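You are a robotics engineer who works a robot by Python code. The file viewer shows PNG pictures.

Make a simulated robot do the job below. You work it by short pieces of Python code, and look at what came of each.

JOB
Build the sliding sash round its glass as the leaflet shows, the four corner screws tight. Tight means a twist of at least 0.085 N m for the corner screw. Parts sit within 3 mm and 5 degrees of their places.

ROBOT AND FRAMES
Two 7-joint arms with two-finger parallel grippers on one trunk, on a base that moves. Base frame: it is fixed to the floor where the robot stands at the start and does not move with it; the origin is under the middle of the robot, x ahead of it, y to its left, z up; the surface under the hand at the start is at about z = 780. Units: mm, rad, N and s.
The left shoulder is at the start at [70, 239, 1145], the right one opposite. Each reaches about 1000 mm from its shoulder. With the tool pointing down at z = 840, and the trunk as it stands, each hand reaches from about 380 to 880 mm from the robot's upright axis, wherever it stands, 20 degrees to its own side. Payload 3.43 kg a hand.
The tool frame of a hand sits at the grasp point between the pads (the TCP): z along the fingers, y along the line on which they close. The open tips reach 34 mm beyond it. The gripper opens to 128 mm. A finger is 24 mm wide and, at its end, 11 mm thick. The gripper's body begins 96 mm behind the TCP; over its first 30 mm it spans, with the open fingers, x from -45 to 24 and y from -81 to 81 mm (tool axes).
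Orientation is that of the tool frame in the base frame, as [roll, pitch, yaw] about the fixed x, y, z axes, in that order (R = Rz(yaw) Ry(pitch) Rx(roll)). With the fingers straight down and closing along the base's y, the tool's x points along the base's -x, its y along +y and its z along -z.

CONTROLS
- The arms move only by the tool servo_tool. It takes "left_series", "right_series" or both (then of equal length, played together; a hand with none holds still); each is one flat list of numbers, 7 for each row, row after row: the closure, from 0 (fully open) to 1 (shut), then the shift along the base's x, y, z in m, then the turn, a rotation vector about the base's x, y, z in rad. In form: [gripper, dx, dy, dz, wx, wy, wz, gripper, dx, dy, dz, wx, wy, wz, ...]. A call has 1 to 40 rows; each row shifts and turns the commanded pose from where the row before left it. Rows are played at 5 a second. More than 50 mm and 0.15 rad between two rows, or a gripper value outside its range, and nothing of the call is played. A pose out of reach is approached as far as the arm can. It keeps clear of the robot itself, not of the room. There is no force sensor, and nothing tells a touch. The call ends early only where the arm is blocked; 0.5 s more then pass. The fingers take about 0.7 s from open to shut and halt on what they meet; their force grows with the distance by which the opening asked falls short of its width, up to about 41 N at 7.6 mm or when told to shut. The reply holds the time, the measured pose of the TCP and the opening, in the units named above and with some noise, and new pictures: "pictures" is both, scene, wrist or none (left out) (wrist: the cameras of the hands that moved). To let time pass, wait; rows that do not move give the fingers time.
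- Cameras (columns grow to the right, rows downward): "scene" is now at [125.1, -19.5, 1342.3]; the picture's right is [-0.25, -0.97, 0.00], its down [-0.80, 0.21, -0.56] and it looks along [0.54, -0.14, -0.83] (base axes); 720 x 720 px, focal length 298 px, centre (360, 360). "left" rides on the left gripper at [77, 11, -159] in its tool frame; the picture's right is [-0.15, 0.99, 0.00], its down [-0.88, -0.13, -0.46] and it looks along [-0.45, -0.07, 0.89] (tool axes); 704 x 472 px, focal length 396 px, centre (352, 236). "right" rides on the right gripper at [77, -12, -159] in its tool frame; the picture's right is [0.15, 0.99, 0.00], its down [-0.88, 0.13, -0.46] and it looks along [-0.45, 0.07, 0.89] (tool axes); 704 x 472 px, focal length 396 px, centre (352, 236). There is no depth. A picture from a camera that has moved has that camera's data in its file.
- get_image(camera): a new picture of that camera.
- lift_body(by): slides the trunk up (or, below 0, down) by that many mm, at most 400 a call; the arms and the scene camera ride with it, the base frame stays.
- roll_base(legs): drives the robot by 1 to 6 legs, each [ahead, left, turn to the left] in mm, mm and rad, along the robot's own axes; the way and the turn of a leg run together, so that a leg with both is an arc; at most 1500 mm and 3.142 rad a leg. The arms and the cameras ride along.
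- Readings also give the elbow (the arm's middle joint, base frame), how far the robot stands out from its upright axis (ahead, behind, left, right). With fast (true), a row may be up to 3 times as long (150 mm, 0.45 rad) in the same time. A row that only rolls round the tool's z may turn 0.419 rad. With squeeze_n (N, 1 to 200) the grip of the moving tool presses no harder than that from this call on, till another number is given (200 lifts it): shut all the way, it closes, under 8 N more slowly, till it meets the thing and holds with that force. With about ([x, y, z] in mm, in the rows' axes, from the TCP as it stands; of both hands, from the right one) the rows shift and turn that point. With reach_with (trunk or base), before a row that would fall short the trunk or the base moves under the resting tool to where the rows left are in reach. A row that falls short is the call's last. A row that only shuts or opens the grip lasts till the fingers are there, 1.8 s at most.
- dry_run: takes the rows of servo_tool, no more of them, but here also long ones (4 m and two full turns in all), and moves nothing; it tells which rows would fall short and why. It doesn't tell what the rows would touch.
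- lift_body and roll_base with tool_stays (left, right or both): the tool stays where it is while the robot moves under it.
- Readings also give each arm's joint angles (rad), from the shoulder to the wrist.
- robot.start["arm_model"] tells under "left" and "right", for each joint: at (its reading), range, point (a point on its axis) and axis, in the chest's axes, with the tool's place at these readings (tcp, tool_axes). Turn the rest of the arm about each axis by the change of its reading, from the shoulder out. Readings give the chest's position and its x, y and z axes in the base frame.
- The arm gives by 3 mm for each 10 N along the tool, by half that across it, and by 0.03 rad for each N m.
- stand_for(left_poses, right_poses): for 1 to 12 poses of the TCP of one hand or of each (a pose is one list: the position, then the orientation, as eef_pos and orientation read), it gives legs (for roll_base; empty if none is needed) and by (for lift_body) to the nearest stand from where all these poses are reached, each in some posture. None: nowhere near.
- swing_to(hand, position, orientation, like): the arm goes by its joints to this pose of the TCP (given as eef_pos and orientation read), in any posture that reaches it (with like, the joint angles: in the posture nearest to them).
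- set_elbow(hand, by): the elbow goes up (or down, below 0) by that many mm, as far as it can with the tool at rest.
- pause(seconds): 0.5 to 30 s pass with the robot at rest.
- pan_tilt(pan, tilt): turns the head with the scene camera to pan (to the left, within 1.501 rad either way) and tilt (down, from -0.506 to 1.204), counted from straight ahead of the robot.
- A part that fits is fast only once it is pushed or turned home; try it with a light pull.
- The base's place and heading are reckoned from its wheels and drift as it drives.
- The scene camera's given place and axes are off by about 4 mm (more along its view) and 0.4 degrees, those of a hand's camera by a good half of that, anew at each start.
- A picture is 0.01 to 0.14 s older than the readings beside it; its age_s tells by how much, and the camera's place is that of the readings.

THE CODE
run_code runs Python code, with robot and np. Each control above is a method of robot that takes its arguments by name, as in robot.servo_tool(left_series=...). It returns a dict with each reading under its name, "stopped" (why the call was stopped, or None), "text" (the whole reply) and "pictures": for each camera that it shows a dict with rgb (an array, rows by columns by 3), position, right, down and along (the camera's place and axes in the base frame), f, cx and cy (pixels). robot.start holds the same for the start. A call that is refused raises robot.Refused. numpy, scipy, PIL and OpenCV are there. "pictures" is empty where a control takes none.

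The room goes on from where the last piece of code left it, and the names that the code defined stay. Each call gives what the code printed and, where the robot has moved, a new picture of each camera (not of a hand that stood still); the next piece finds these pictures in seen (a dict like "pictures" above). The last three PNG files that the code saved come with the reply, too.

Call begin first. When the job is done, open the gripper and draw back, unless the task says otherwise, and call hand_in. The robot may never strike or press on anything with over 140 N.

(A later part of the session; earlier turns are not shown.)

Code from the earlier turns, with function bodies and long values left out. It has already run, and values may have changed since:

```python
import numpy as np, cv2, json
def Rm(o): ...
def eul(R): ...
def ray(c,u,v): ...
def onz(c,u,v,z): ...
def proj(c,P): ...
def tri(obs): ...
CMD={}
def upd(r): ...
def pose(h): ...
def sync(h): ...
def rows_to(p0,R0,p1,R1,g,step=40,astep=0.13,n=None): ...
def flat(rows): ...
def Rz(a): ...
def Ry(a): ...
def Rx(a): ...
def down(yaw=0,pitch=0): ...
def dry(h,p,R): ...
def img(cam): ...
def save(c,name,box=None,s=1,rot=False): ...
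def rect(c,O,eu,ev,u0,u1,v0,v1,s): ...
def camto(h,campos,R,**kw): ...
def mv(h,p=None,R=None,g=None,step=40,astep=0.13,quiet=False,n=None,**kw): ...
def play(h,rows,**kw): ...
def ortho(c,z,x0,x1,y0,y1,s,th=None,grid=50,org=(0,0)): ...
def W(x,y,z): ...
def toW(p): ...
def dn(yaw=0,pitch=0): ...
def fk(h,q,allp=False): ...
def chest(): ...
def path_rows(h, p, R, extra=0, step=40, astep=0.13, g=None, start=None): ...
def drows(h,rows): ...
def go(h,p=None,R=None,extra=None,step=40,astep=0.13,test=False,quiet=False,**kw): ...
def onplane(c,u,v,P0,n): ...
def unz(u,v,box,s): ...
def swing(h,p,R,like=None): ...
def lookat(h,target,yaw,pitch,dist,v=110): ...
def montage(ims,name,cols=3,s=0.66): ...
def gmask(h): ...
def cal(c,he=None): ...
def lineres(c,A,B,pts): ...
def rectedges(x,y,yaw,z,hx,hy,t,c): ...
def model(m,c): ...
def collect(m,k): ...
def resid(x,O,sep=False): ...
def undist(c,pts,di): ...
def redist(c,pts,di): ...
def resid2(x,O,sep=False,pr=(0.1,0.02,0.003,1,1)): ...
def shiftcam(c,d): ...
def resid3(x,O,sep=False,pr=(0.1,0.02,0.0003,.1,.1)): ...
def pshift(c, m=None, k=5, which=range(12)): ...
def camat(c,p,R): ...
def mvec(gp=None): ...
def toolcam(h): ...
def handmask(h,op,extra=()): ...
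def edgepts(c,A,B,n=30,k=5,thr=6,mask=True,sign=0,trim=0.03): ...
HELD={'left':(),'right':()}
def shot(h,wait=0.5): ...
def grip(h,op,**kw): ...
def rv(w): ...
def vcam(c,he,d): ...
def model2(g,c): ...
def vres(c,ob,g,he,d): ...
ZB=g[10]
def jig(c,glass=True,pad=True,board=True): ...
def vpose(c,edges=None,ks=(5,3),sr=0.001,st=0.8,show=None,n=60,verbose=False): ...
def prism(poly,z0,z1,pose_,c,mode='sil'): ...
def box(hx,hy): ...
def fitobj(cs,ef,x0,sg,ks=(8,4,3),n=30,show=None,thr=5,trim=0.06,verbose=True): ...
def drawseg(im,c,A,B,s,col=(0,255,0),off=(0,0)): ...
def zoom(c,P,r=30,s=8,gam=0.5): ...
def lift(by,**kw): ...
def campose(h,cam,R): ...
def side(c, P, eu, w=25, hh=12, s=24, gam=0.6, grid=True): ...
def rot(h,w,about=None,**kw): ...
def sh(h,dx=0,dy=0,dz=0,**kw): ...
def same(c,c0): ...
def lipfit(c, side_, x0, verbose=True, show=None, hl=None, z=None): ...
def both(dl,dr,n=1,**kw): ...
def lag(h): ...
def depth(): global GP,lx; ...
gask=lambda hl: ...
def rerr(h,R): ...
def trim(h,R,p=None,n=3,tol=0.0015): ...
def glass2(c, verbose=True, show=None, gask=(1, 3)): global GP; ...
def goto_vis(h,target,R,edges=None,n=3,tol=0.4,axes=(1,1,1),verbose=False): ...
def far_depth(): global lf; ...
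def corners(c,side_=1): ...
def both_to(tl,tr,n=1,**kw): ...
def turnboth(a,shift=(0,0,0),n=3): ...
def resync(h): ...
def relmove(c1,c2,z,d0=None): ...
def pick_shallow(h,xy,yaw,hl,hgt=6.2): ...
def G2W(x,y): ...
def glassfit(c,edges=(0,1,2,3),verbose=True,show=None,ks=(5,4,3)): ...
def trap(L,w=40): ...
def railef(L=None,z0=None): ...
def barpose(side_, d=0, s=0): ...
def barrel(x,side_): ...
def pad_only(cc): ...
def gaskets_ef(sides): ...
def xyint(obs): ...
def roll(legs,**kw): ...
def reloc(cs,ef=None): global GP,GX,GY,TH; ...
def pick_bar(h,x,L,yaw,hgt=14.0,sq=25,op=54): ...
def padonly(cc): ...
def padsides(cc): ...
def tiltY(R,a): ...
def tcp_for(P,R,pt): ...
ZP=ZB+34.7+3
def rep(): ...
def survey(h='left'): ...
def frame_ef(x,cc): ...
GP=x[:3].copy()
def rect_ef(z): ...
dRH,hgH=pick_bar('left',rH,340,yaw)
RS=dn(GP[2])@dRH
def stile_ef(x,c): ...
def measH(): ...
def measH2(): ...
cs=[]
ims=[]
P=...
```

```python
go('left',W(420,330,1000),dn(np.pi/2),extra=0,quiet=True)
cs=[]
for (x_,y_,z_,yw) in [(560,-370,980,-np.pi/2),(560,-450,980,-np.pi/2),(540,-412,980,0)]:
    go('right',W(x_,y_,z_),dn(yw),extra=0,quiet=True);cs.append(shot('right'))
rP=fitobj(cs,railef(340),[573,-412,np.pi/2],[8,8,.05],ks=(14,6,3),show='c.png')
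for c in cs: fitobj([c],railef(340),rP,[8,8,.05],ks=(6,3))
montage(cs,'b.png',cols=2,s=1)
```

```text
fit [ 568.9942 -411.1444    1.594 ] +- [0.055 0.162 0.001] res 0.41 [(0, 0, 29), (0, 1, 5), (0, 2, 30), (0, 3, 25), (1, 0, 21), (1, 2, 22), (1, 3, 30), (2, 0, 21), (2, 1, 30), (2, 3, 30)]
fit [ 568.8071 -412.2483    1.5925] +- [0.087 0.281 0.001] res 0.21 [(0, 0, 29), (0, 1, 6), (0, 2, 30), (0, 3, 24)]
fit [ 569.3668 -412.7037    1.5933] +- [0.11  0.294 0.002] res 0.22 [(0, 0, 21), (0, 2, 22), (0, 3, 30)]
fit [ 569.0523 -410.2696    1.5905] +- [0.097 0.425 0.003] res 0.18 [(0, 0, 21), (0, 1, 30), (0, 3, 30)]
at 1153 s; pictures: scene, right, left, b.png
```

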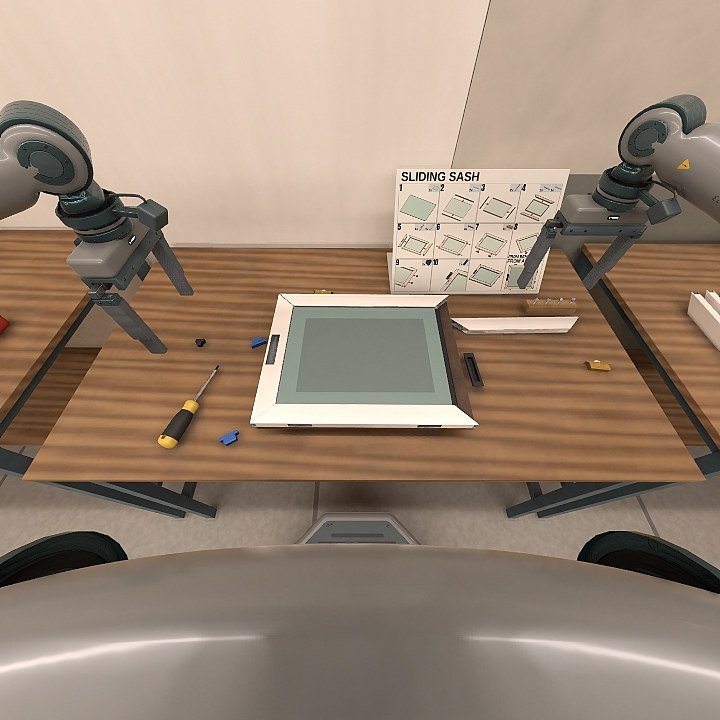

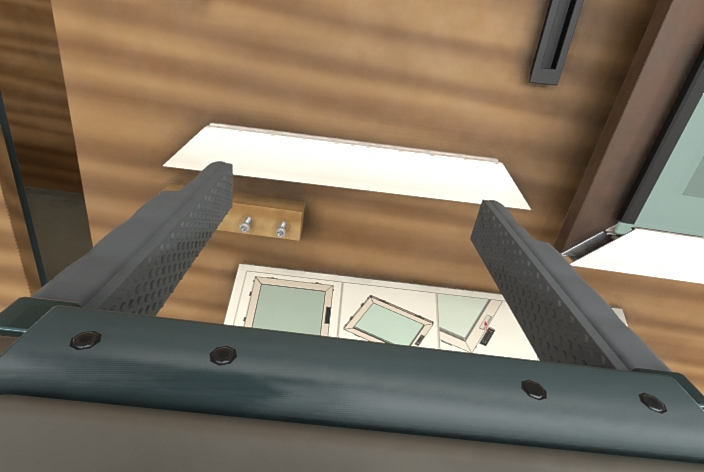

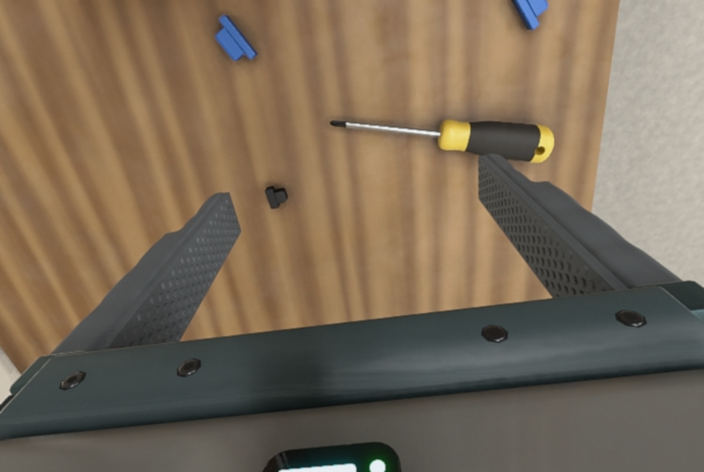

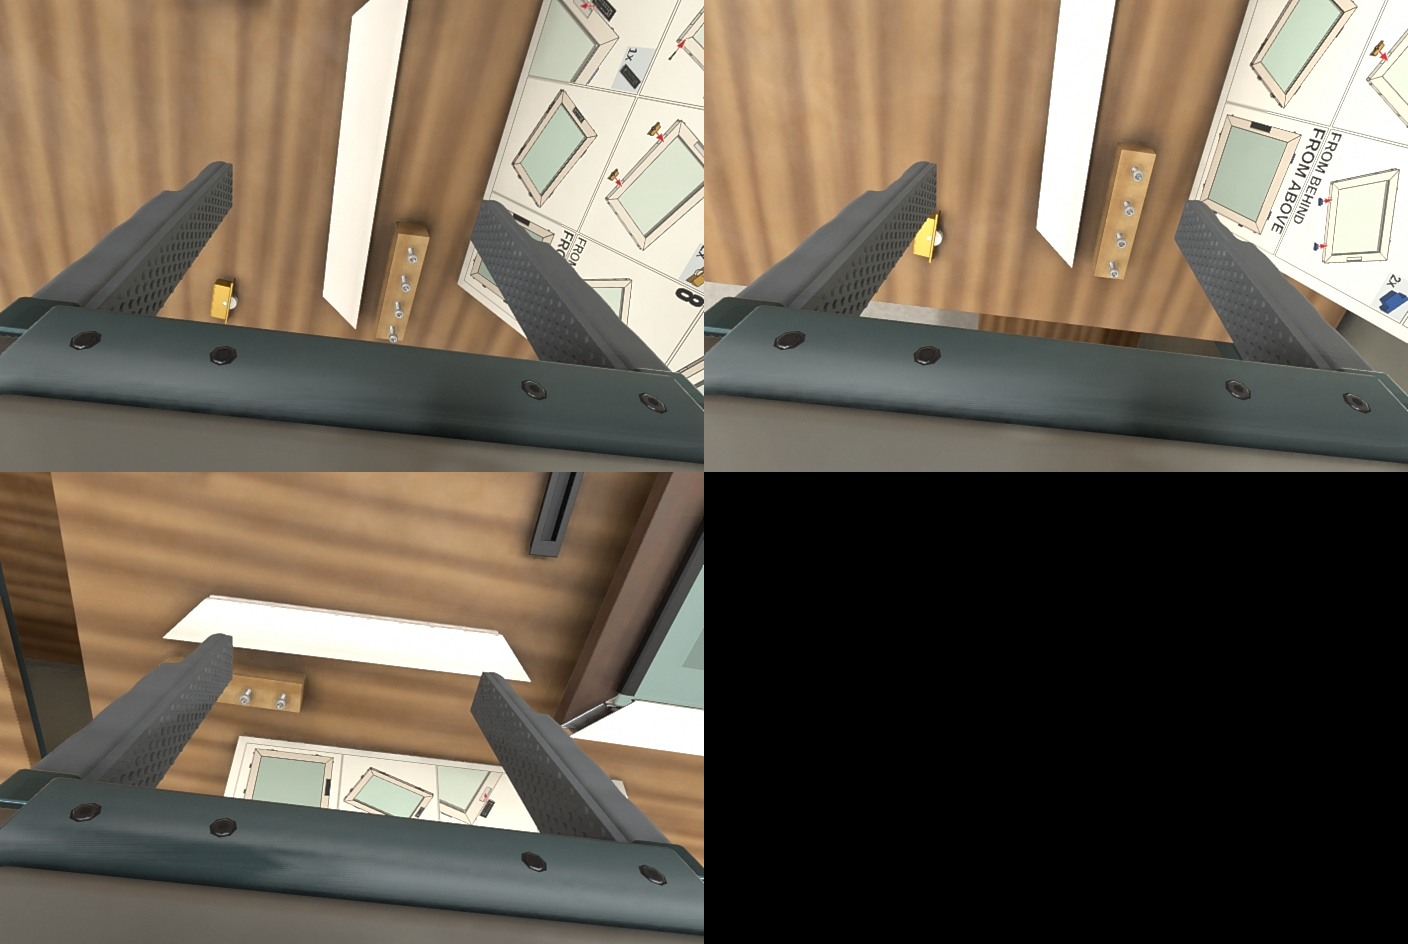

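```python
rP[1]=-411.5;rP[2]=1.5928
yaw=rP[2]-np.pi
go('right',W(560,-412,960),dn(yaw),extra=0,quiet=True)
dRP,hgP=pick_bar('right',rP,340,yaw)
print(lag('right'))
```

```text
lateral -0.46 dyaw -0.0003
1 [ 569.8 -412.   814. ] [-0.1  -0.06 -3.1 ]
-1 [ 570.1 -411.9  813.7] [-0.12 -0.06 -0.7 ]
-2.5 [ 570.2 -411.9  813.7] [ 0.11 -0.   -0.05]
 up 14.0 13.74 828.3
open 39.3 rot [-0.0009 -0.0026  0.0032] tcp [ 568.2 -412.2  828.4]
open 39.5
[ 0.6 -2.4 -1.1]
at 1167 s; pictures: scene, right
```

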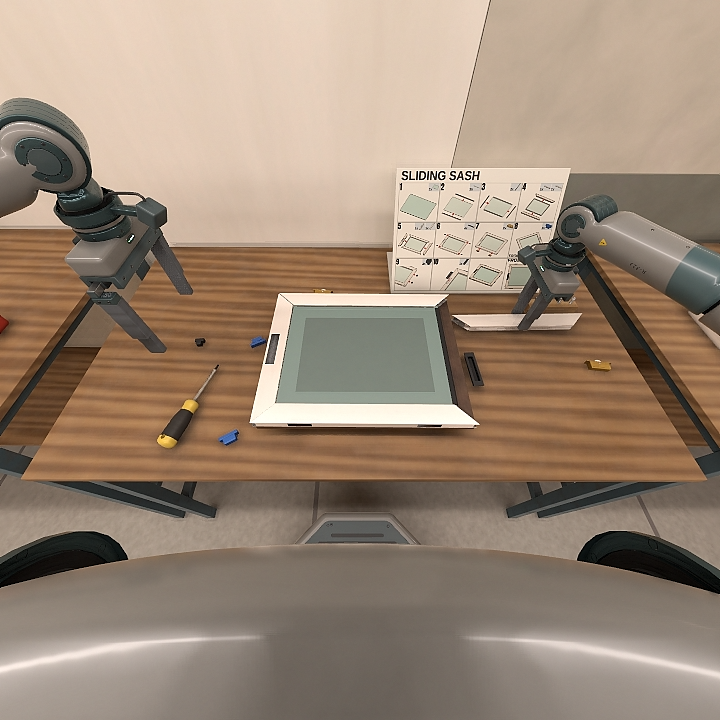

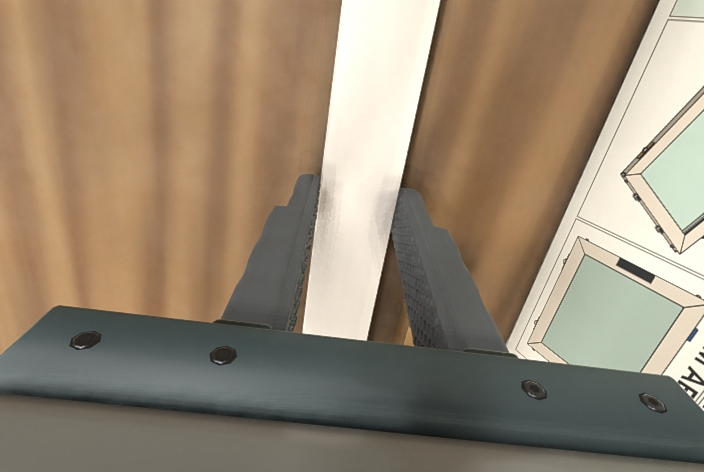

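```python
sh('right',dz=90,step=20,quiet=True)
z=toW(CMD['right'][0])[2]
RS=dn(GP[2]-np.pi)@dRP
go('right',W(450,-420,z),step=25,extra=0,quiet=True)
go('right',W(440,-380,z),RS,step=25,astep=0.1,extra=0,quiet=True)
bp=barpose(0,d=16)
go('right',W(*bp[:2],ZB+34.7+hgP+40),RS,step=25,extra=0)
go('right',W(*bp[:2],ZB+34.7+hgP+6),RS,step=10,extra=0)
grip('left',100)
go('left',W(520,100,1000),dn(0),extra=0,quiet=True)
go('left',W(590,-50,960),dn(-0.9,0.2),extra=0)
cl=vpose(shot('left'),padonly,verbose=True);save(cl['rgb'],'a.png')
```

```text
right W [ 438.  -221.8  929.6] err [ 1.  -1.3  1.7] [-0.001  0.005  0.005] q [ 1.33  0.82 -1.29  2.12 -1.65  1.75  1.28] t 1175.6
right W [ 437.3 -221.2  894.5] err [ 0.4 -0.7  0.6] [-0.003 -0.001 -0.006] q [ 1.27  0.82 -1.31  2.12 -1.73  1.71  1.28] t 1176.9
left W [591.7 -49.8 960.2] err [1.7 0.2 0.2] [ 0.008  0.003 -0.005] q [ 1.49  0.2  -1.41  1.47 -1.74  1.52 -2.8 ] t 1184.0
vis tcp [592.52 -49.27 959.72] cmd [590. -50. 960.] d [ 0.73  0.5  -0.38] [ 0.1 -0.4  0.7]
at 1184 s; pictures: scene, right, left, a.png
```

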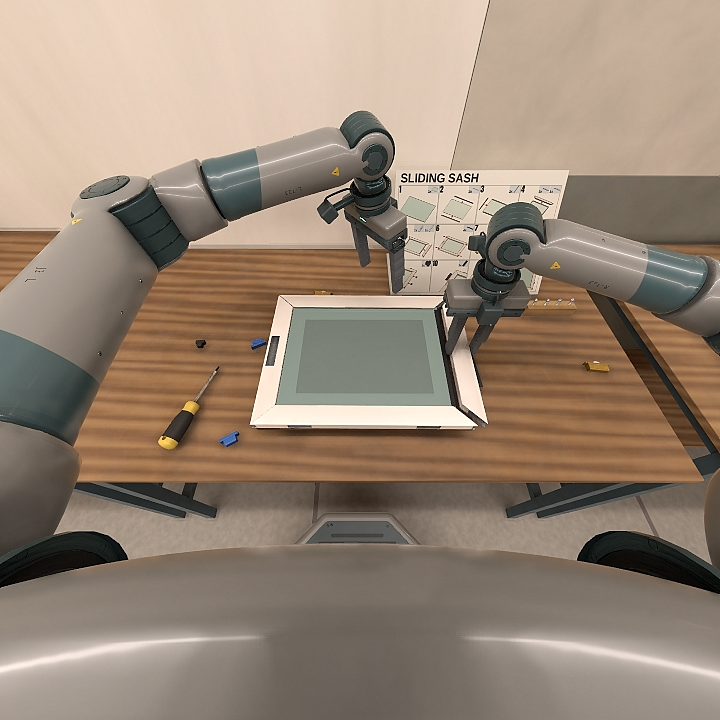

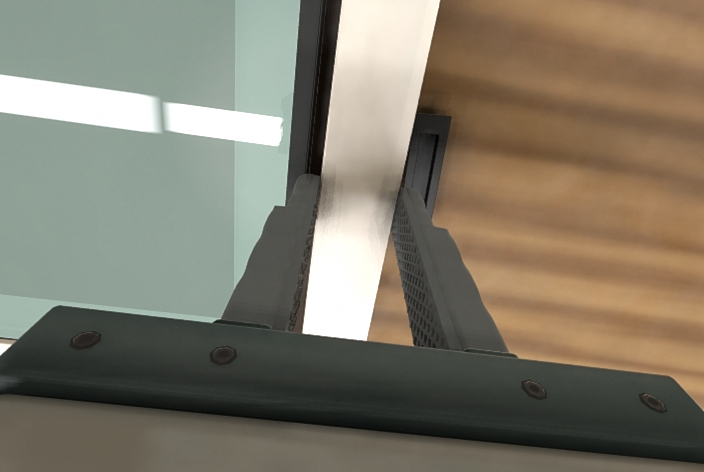

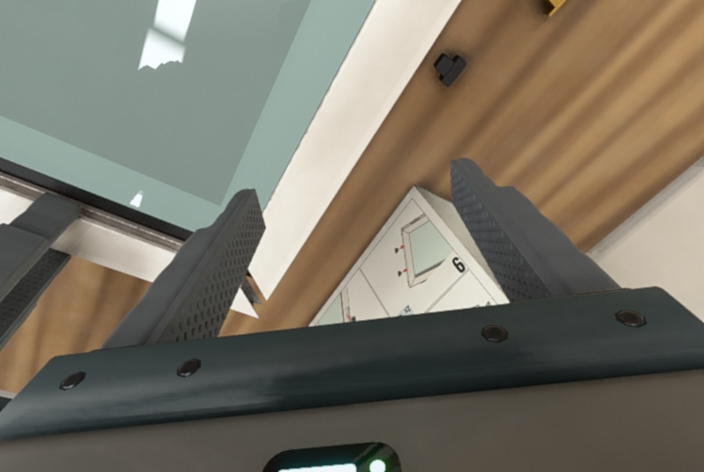

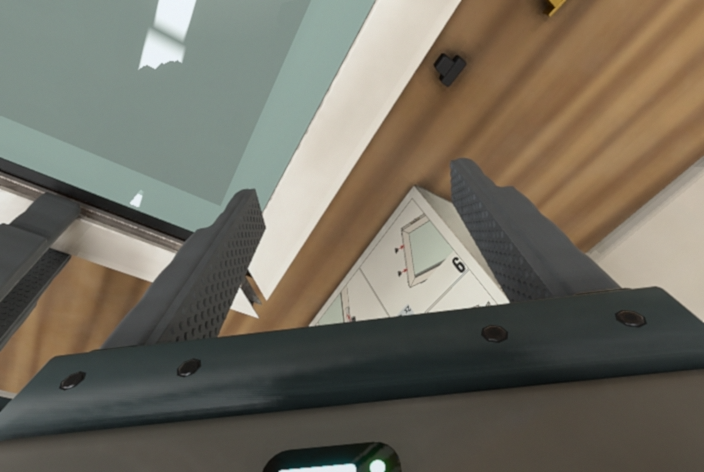

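```python
grip('left',128);go('left',W(600,-90,950),dn(-1.15,0.2),extra=0,quiet=True)
sh('right',dz=-4.5,quiet=True);sh('right',dz=-1.8,quiet=True)
def measP():
    c=vpose(shot('right'),padonly);cl=vpose(shot('left',0),padonly)
    cu=dict(c);cu['mask']=handmask('right',c['open'],())
    t=toW(c['tcp'][0]);x=fitobj([cu],railef(340,ZB),[t[0],t[1],GP[2]],[3,3,.02],ks=(6,4,3),n=60,verbose=False)
    print('tcp',t.round(1),'rel',barrel(x,0).round(3),'lag',lag('right'),'rot',rerr('right',RS).round(4));return c,cl,x
c,cl,x=measP()
P=G2W(150,-195);save(ortho(cl,ZB+18,P[0]-40,P[0]+40,P[1]-40,P[1]+40,8,grid=10),'a.png');print(G2W(170,-210),G2W(130,-170))
```

```text
extra 0 left hand would fall short: row 2 (row 2: joint 7 at its end (1 is at the shoulder); short by 12.0 mm and 0.07 rad; another posture of the arm reaches the last pose; with reach_with the robot looks for a place from which the rows are in reach)
Traceback (most recent call last):
  File "code130", line 1, in <module>
    grip('left',128);go('left',W(600,-90,950),dn(-1.15,0.2),extra=0,quiet=True)
                     ~~^^^^^^^^^^^^^^^^^^^^^^^^^^^^^^^^^^^^^^^^^^^^^^^^^^^^^^^^
  File "code15", line 34, in go
    raise RuntimeError('not in reach')
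RuntimeError: not in reach
at 1185 s; pictures: scene, left
```

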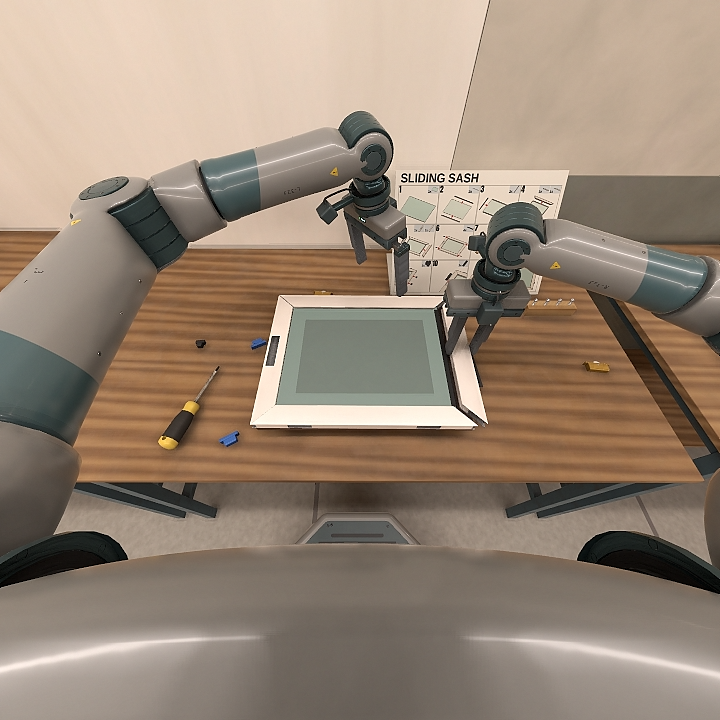

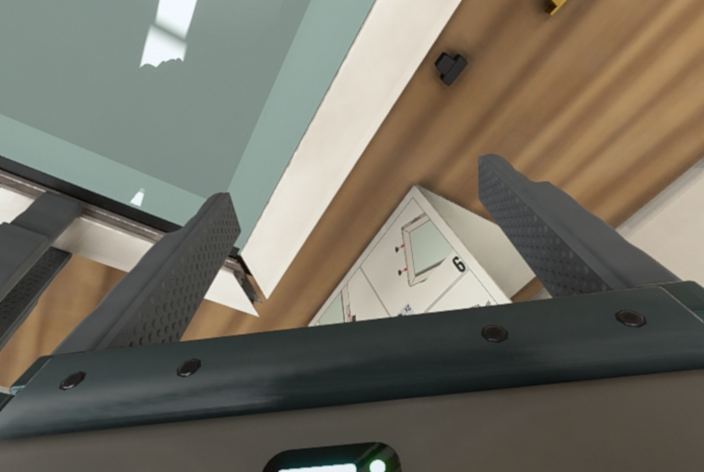

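```python
sh('left',dx=-20,dy=-20,quiet=True)
sh('right',dz=-4.5,quiet=True);sh('right',dz=-1.8,quiet=True)
def measP():
    c=vpose(shot('right'),padonly);cl=vpose(shot('left',0),padonly)
    cu=dict(c);cu['mask']=handmask('right',c['open'],())
    t=toW(c['tcp'][0]);x=fitobj([cu],railef(340,ZB),[t[0],t[1],GP[2]],[3,3,.02],ks=(6,4,3),n=60,verbose=False)
    print('tcp',t.round(1),'rel',barrel(x,0).round(3),'lag',lag('right'),'rot',rerr('right',RS).round(4));return c,cl,x
c,cl,x=measP()
P=G2W(150,-195);save(ortho(cl,ZB+18,P[0]-40,P[0]+40,P[1]-40,P[1]+40,8,grid=10),'a.png');print(G2W(170,-210),G2W(130,-170))
```

```text
tcp [ 438.8 -221.7  887.4] rel [17.218  1.823 -0.004] lag [ 1.8 -1.2 -0.2] rot [-0.001 -0.003 -0.006]
[ 606.9511 -225.6902] [ 567.2383 -185.405 ]
at 1188 s; pictures: scene, right, left, a.png
```

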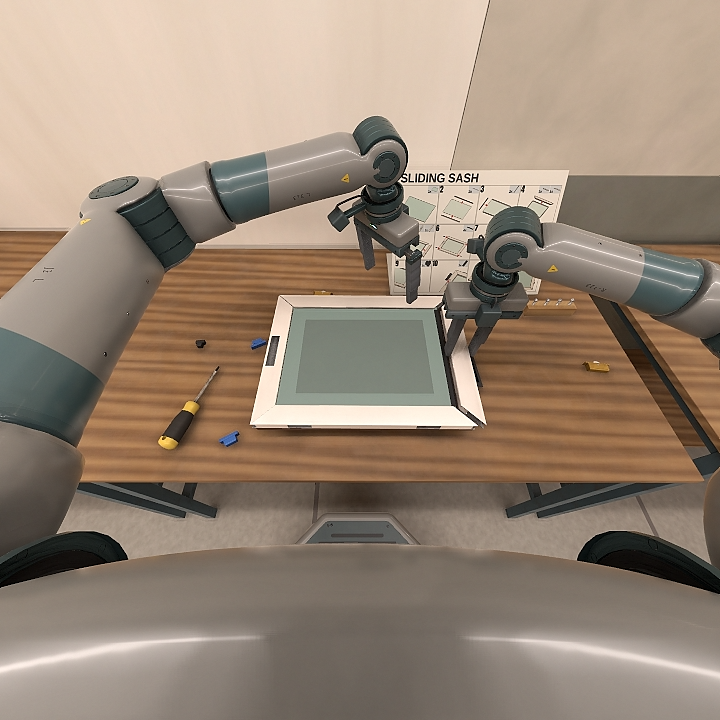

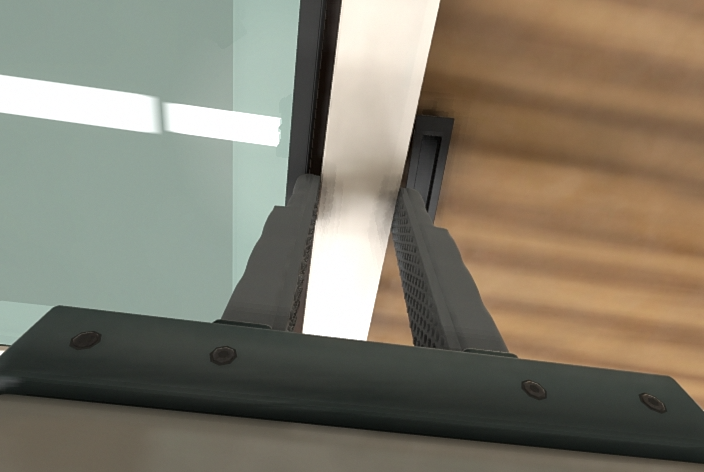

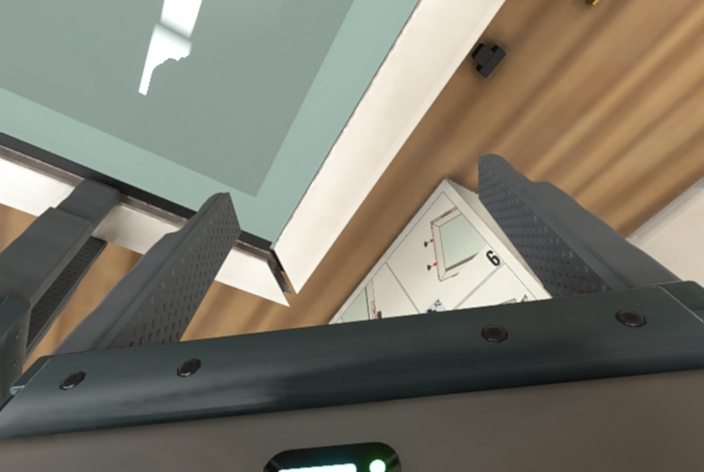

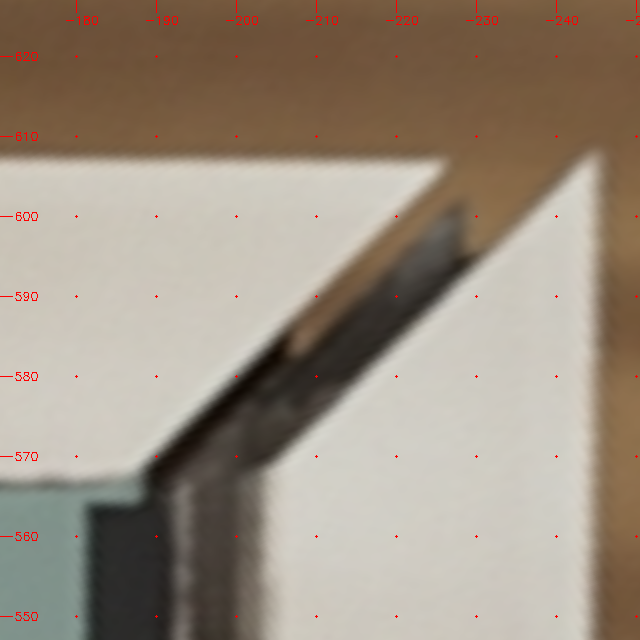

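```python
mv('right',CMD['right'][0]+W(-1.2,2,-0.5),Rz(0.004)@RS,quiet=True);c,cl,x=measP()
for i in range(4):
    sh('right',dy=2.3,quiet=True);c,cl,x=measP()
save(ortho(cl,ZB+18,P[0]-40,P[0]+40,P[1]-40,P[1]+40,8,grid=10),'a.png')
```

```text
tcp [ 437.9 -220.1  887.9] rel [15.628  0.921  0.006] lag [ 2.1 -1.7  0.8] rot [ 0.0022 -0.001   0.003 ]
tcp [ 437.  -218.5  887.9] rel [14.017 -0.006  0.006] lag [ 1.2 -2.3  0.8] rot [ 0.0022 -0.001   0.003 ]
tcp [ 436.9 -215.1  887.2] rel [10.564 -0.138  0.005] lag [ 1.1 -1.3  0.1] rot [ 0.0022 -0.001   0.003 ]
tcp [ 435.4 -213.4  887.8] rel [ 8.959 -1.598  0.006] lag [-0.3 -1.9  0.7] rot [ 0.0022 -0.001   0.003 ]
tcp [ 436.7 -210.9  887.9] rel [ 6.41  -0.394  0.006] lag [ 0.9 -1.6  0.8] rot [ 0.0022 -0.001   0.003 ]
at 1193 s; pictures: scene, right, a.png
```

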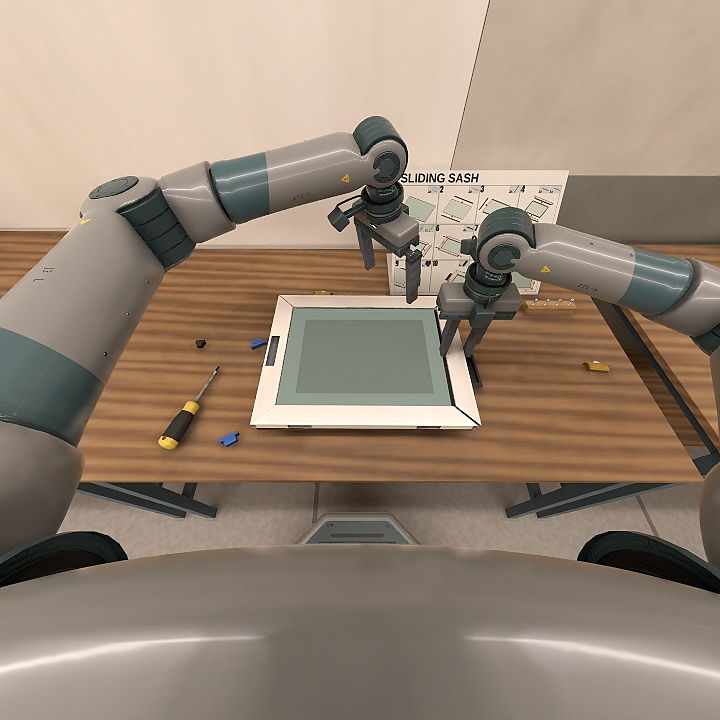

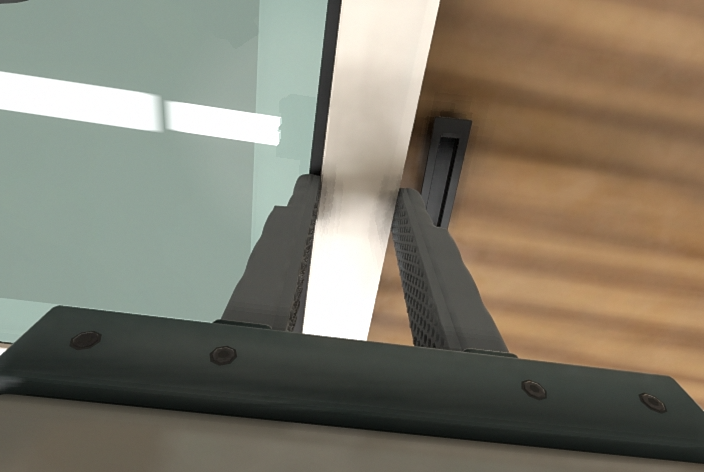

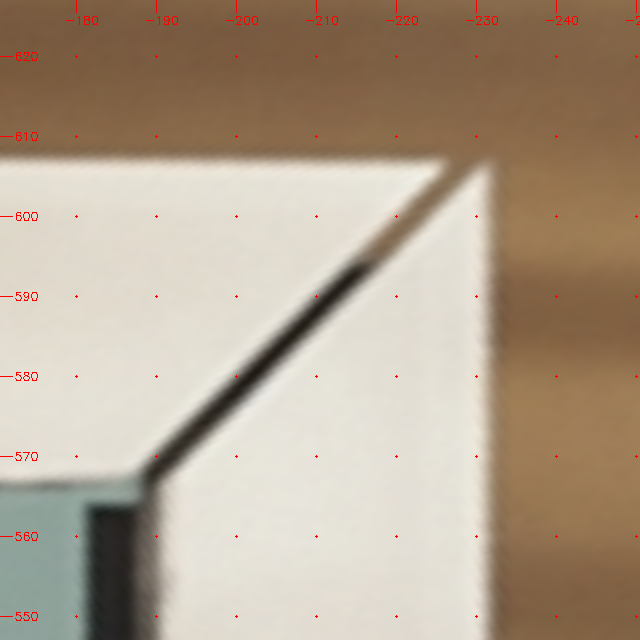

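```python
ims=[]
for i in range(3):
    sh('right',dy=2.1,quiet=True);c,cl,x=measP();ims.append(ortho(cl,ZB+18,P[0]-40,P[0]+40,P[1]-40,P[1]+40,6,grid=10))
montage(ims,'a.png',cols=3,s=1)
```

```text
tcp [ 437.2 -209.1  886.8] rel [4.507 0.182 0.006] lag [ 1.5 -1.9 -0.3] rot [ 0.0022 -0.001   0.003 ]
tcp [ 437.4 -208.5  886.7] rel [3.921 0.35  0.006] lag [ 1.6 -3.4 -0.4] rot [ 0.0022 -0.001   0.003 ]
tcp [ 437.2 -205.7  888.1] rel [1.279 0.148 0.005] lag [ 1.5 -2.7  1. ] rot [ 0.0022 -0.001   0.002 ]
at 1196 s; pictures: scene, right, a.png
```

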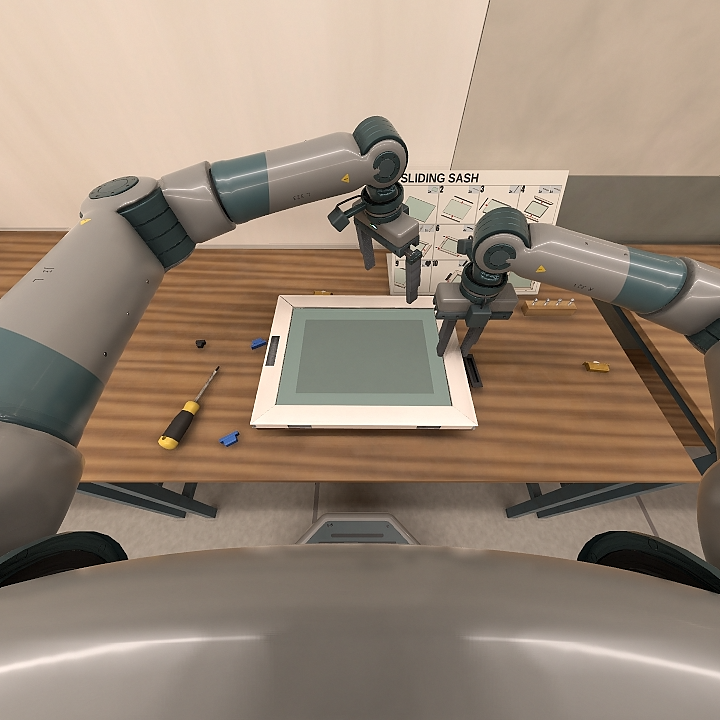

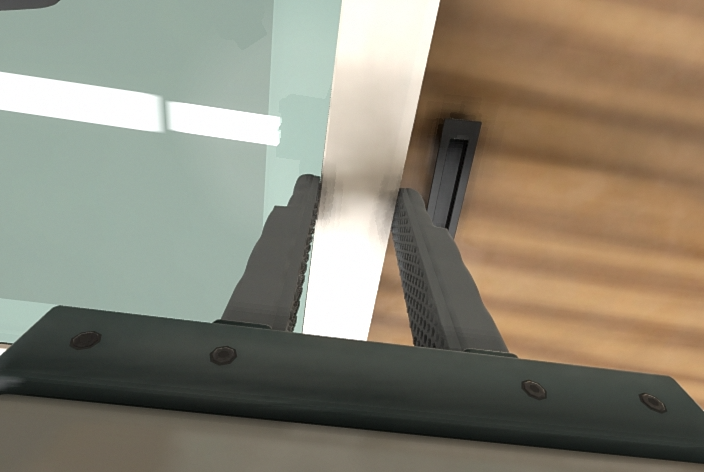

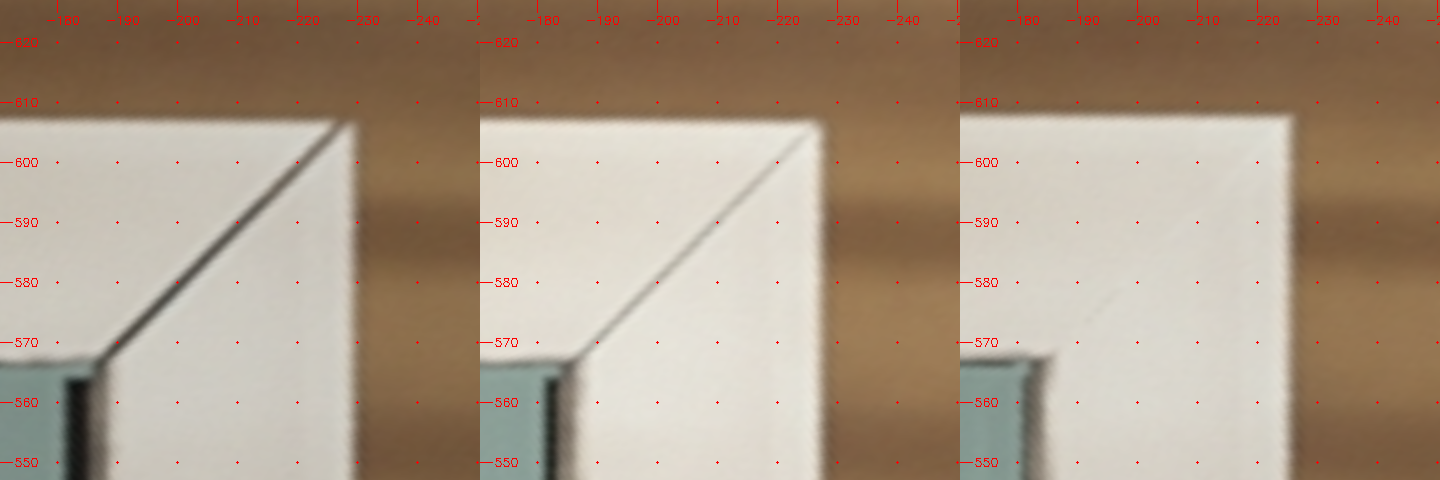

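```python
grip('right',56,squeeze_n=200);HELD['right']=();sh('right',dz=25,step=10,quiet=True);sh('right',dz=35,quiet=True)
go('left',W(500,100,980),dn(0),extra=0,quiet=True)
pl=G2W(0,210+11.5+7);pr=G2W(0,-210-11.5-7)
go('left',W(*pl,ZP+60),dn(GP[2]+np.pi/2),extra=0)
grip('right',128)
go('right',W(*pr,ZP+60),dn(GP[2]-np.pi/2),extra=0)
both((0,0,-30),(0,0,-30),n=2)
def reps():
    cl=vpose(shot('left'),padonly);cr=vpose(shot('right',0),padonly)
    xf=fitobj([cl],railef(340,ZB),barpose(2),[.01,3,.02],ks=(6,4,3),verbose=False);xn=fitobj([cr],railef(340,ZB),barpose(0),[.01,3,.02],ks=(6,4,3),verbose=False)
    print('L',toW(cl['tcp'][0]).round(1),lag('left'),'R',toW(cr['tcp'][0]).round(1),lag('right'),'left',barrel(xf,2).round(3),'right',barrel(xn,0).round(3))
reps();print(pl,pr)
```

```text
left W [441.1 214.2 937.5] err [1.  0.2 0.3] [-0.001 -0.003 -0.   ] q [ 1.4   0.8  -1.35  2.12 -1.63  1.72 -0.29] t 1204.1
right W [ 437.4 -246.5  937.1] err [ 0.6 -3.5 -0.1] [-0.002  0.001  0.002] q [ 1.37  0.88 -1.31  2.13 -1.63  1.73 -0.33] t 1208.6
L [440.9 213.8 906.6] [ 0.8 -0.2 -0.6] R [ 438.8 -244.5  906.2] [ 1.9 -1.6 -1. ] left [-0.884 -0.005  0.008] right [0.773 0.006 0.003]
[440.0929 214.0149] [ 436.823  -242.9734]
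at 1210 s; pictures: scene, right, left
```

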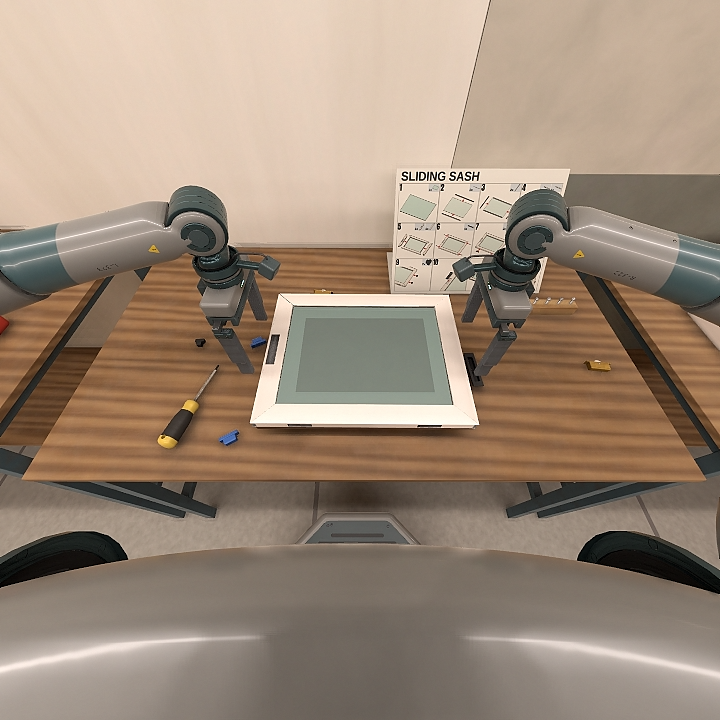

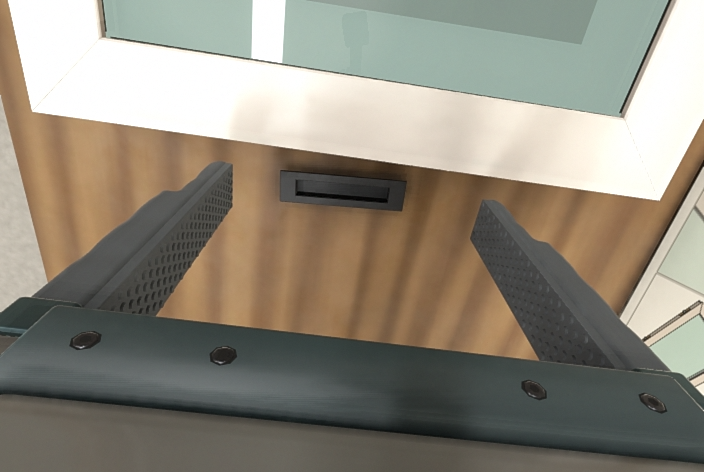

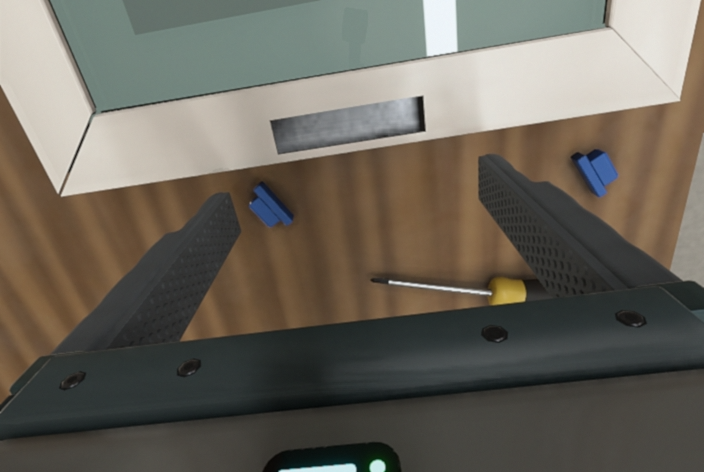

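```python
both_to((CMD['left'][0]+W(0,0,-29.5),dn(GP[2]+np.pi/2+0.004)),(CMD['right'][0]+W(0,0,-29.5),dn(GP[2]-np.pi/2+0.002)),n=3)
both((0,-4.5,0),(0,4.5,0),n=2);reps()
for i in range(5):
    both((0,-2.5,0),(0,2.5,0));reps()
cl=shot('left');cr=shot('right');montage([cl,cr],'a.png',cols=2,s=1)
```

```text
L [440.5 211.2 877.6] [ 0.4  1.6 -0.1] R [ 437.2 -239.7  877.1] [-0.7 -1.2 -1.2] left [0.33  0.003 0.008] right [0.04  0.001 0.008]
L [440.6 207.3 878.6] [1.4 0.3 1.4] R [ 436.9 -238.9  877.8] [ 0.7 -2.9  0.5] left [-1.105 -0.007  0.003] right [1.767 0.013 0.005]
L [440.8 207.3 878.4] [0.8 2.8 0.7] R [ 437.5 -236.4  877.5] [-0.4 -3.  -0.8] left [-1.156 -0.009  0.007] right [ 0.349  0.002 -0.   ]
L [440.7 207.  878.4] [0.7 5.  0.8] R [ 437.6 -236.3  877.7] [-0.4 -5.4 -0.7] left [-1.217 -0.009  0.007] right [0.501 0.004 0.001]
L [440.9 206.8 878.7] [0.7 7.3 0.9] R [ 437.5 -236.1  877.7] [-0.3 -7.7 -0.6] left [-1.261 -0.01   0.007] right [0.438 0.003 0.   ]
L [440.8 206.1 878.6] [1.5 9.1 1.3] R [ 437.4 -235.2  877.7] [  1.  -10.1   0.2] left [-1.615 -0.012  0.008] right [-0.479 -0.002  0.001]
at 1219 s; pictures: scene, right, left, a.png
```

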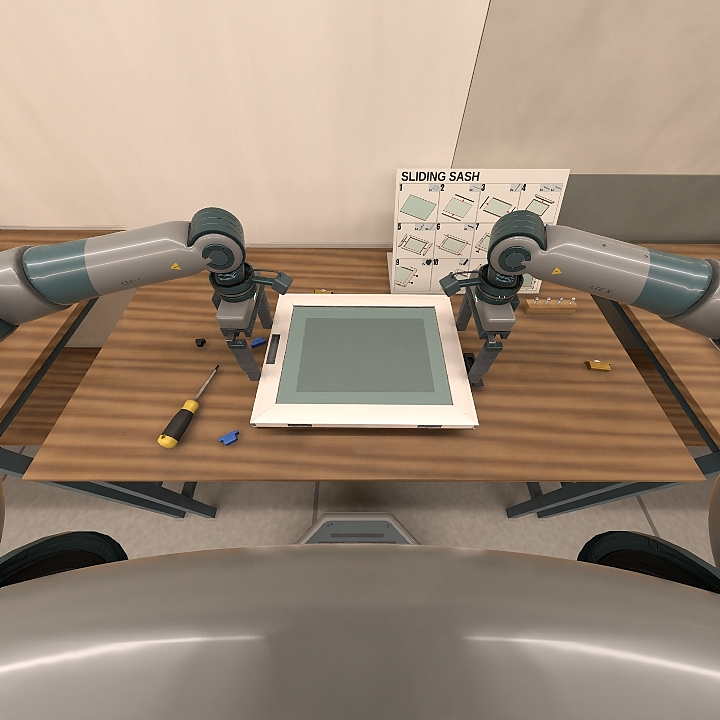

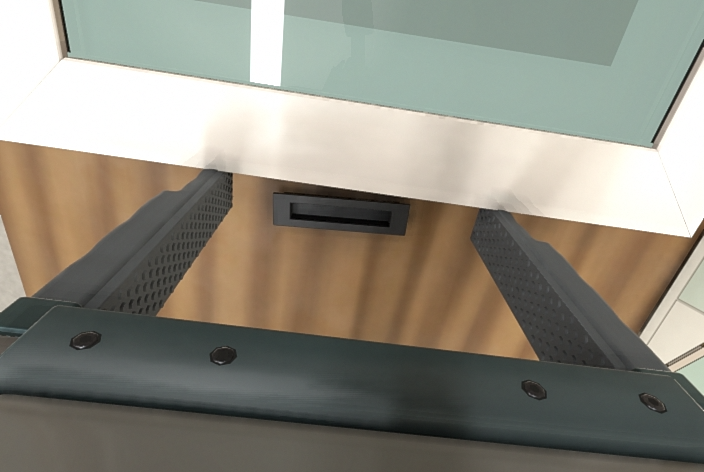

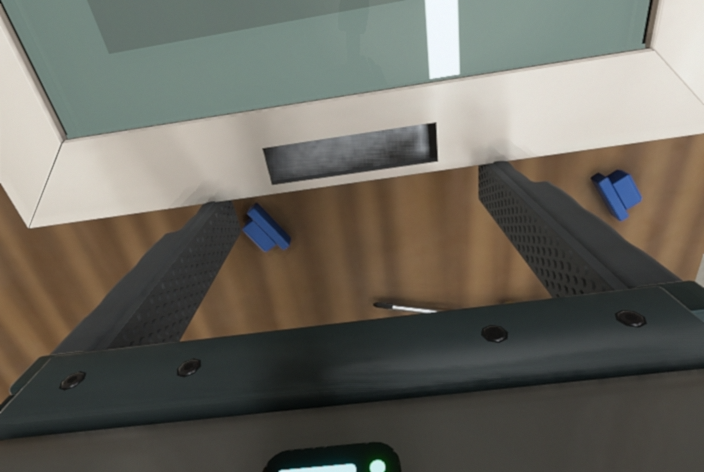

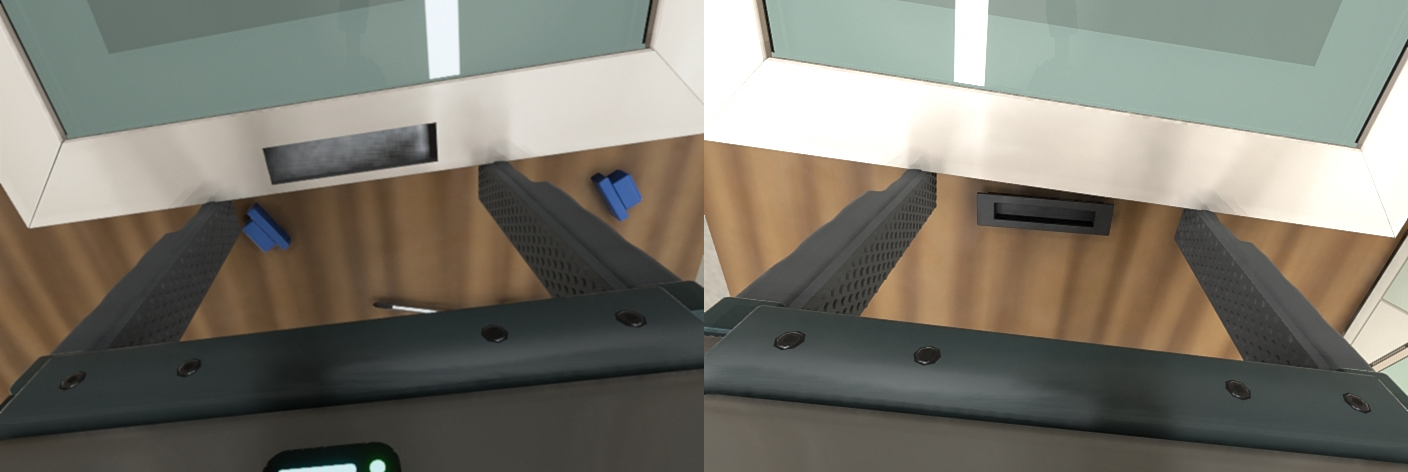

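```python
both((0,17,0),(0,-17,0),n=6);both((0,0,70),(0,0,70),n=3)
def corners(show=True):
    # both hands, each looks at its two corners
    out={}
    for sx in (1,-1):
        yl=0 if sx>0 else np.pi;yr=0 if sx>0 else -np.pi
        go('left',W(*G2W(95*sx,150),975),dn(yl),extra=0,quiet=True);go('right',W(*G2W(95*sx,-150),975),dn(yr),extra=0,quiet=True)
        out[(sx,1)]=vpose(shot('left'),padonly);out[(sx,-1)]=vpose(shot('right',0),padonly)
        if sx>0:
            both_to((CMD['left'][0]+W(-60,50,0),dn(1.0)),(CMD['right'][0]+W(-60,-50,0),dn(-1.0)),n=8)
            both_to((CMD['left'][0]+W(-60,0,0),dn(2.1)),(CMD['right'][0]+W(-60,0,0),dn(-2.1)),n=8)
    ims=[]
    for k in [(1,1),(1,-1),(-1,1),(-1,-1)]:
        P=G2W(150*k[0],190*k[1]);ims.append(ortho(out[k],ZB+18,P[0]-35,P[0]+35,P[1]-35,P[1]+35,8,grid=10))
    if show: montage(ims,'a.png',cols=2,s=1)
    return out
co=corners()
cs=list(co.values())
def outer_ef(L):
    def ef(x,c): return [railef(L,ZB)(x,c)[0]]
    return ef
for sd,L in ((1,420),(3,420),(2,340),(0,340)):
    x=fitobj(cs,outer_ef(L),barpose(sd),[3,3,.02],ks=(5,4,3));print(sd,barrel(x,sd).round(3))
```

```text
fit [588.7    -15.5535   1.5665] +- [0.112 3.    0.001] res 0.06 [(0, 0, 18), (1, 0, 17)]
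1 [0.246 0.001 0.003]
fit [287.8275 -13.4017   4.7056] +- [0.116 3.    0.001] res 0.08 [(2, 0, 15), (3, 0, 16)]
3 [0.634 0.    0.   ]
fit [439.8139 175.1393   3.1323] +- [3.    0.096 0.001] res 0.1 [(0, 0, 14), (2, 0, 16)]
2 [-0.377  0.001 -0.002]
fit [ 437.0961 -204.6914   -0.0111] +- [3.    0.102 0.001] res 0.26 [(1, 0, 14), (3, 0, 16)]
0 [ 0.217 -0.001 -0.004]
at 1238 s; pictures: scene, right, left, a.png
```

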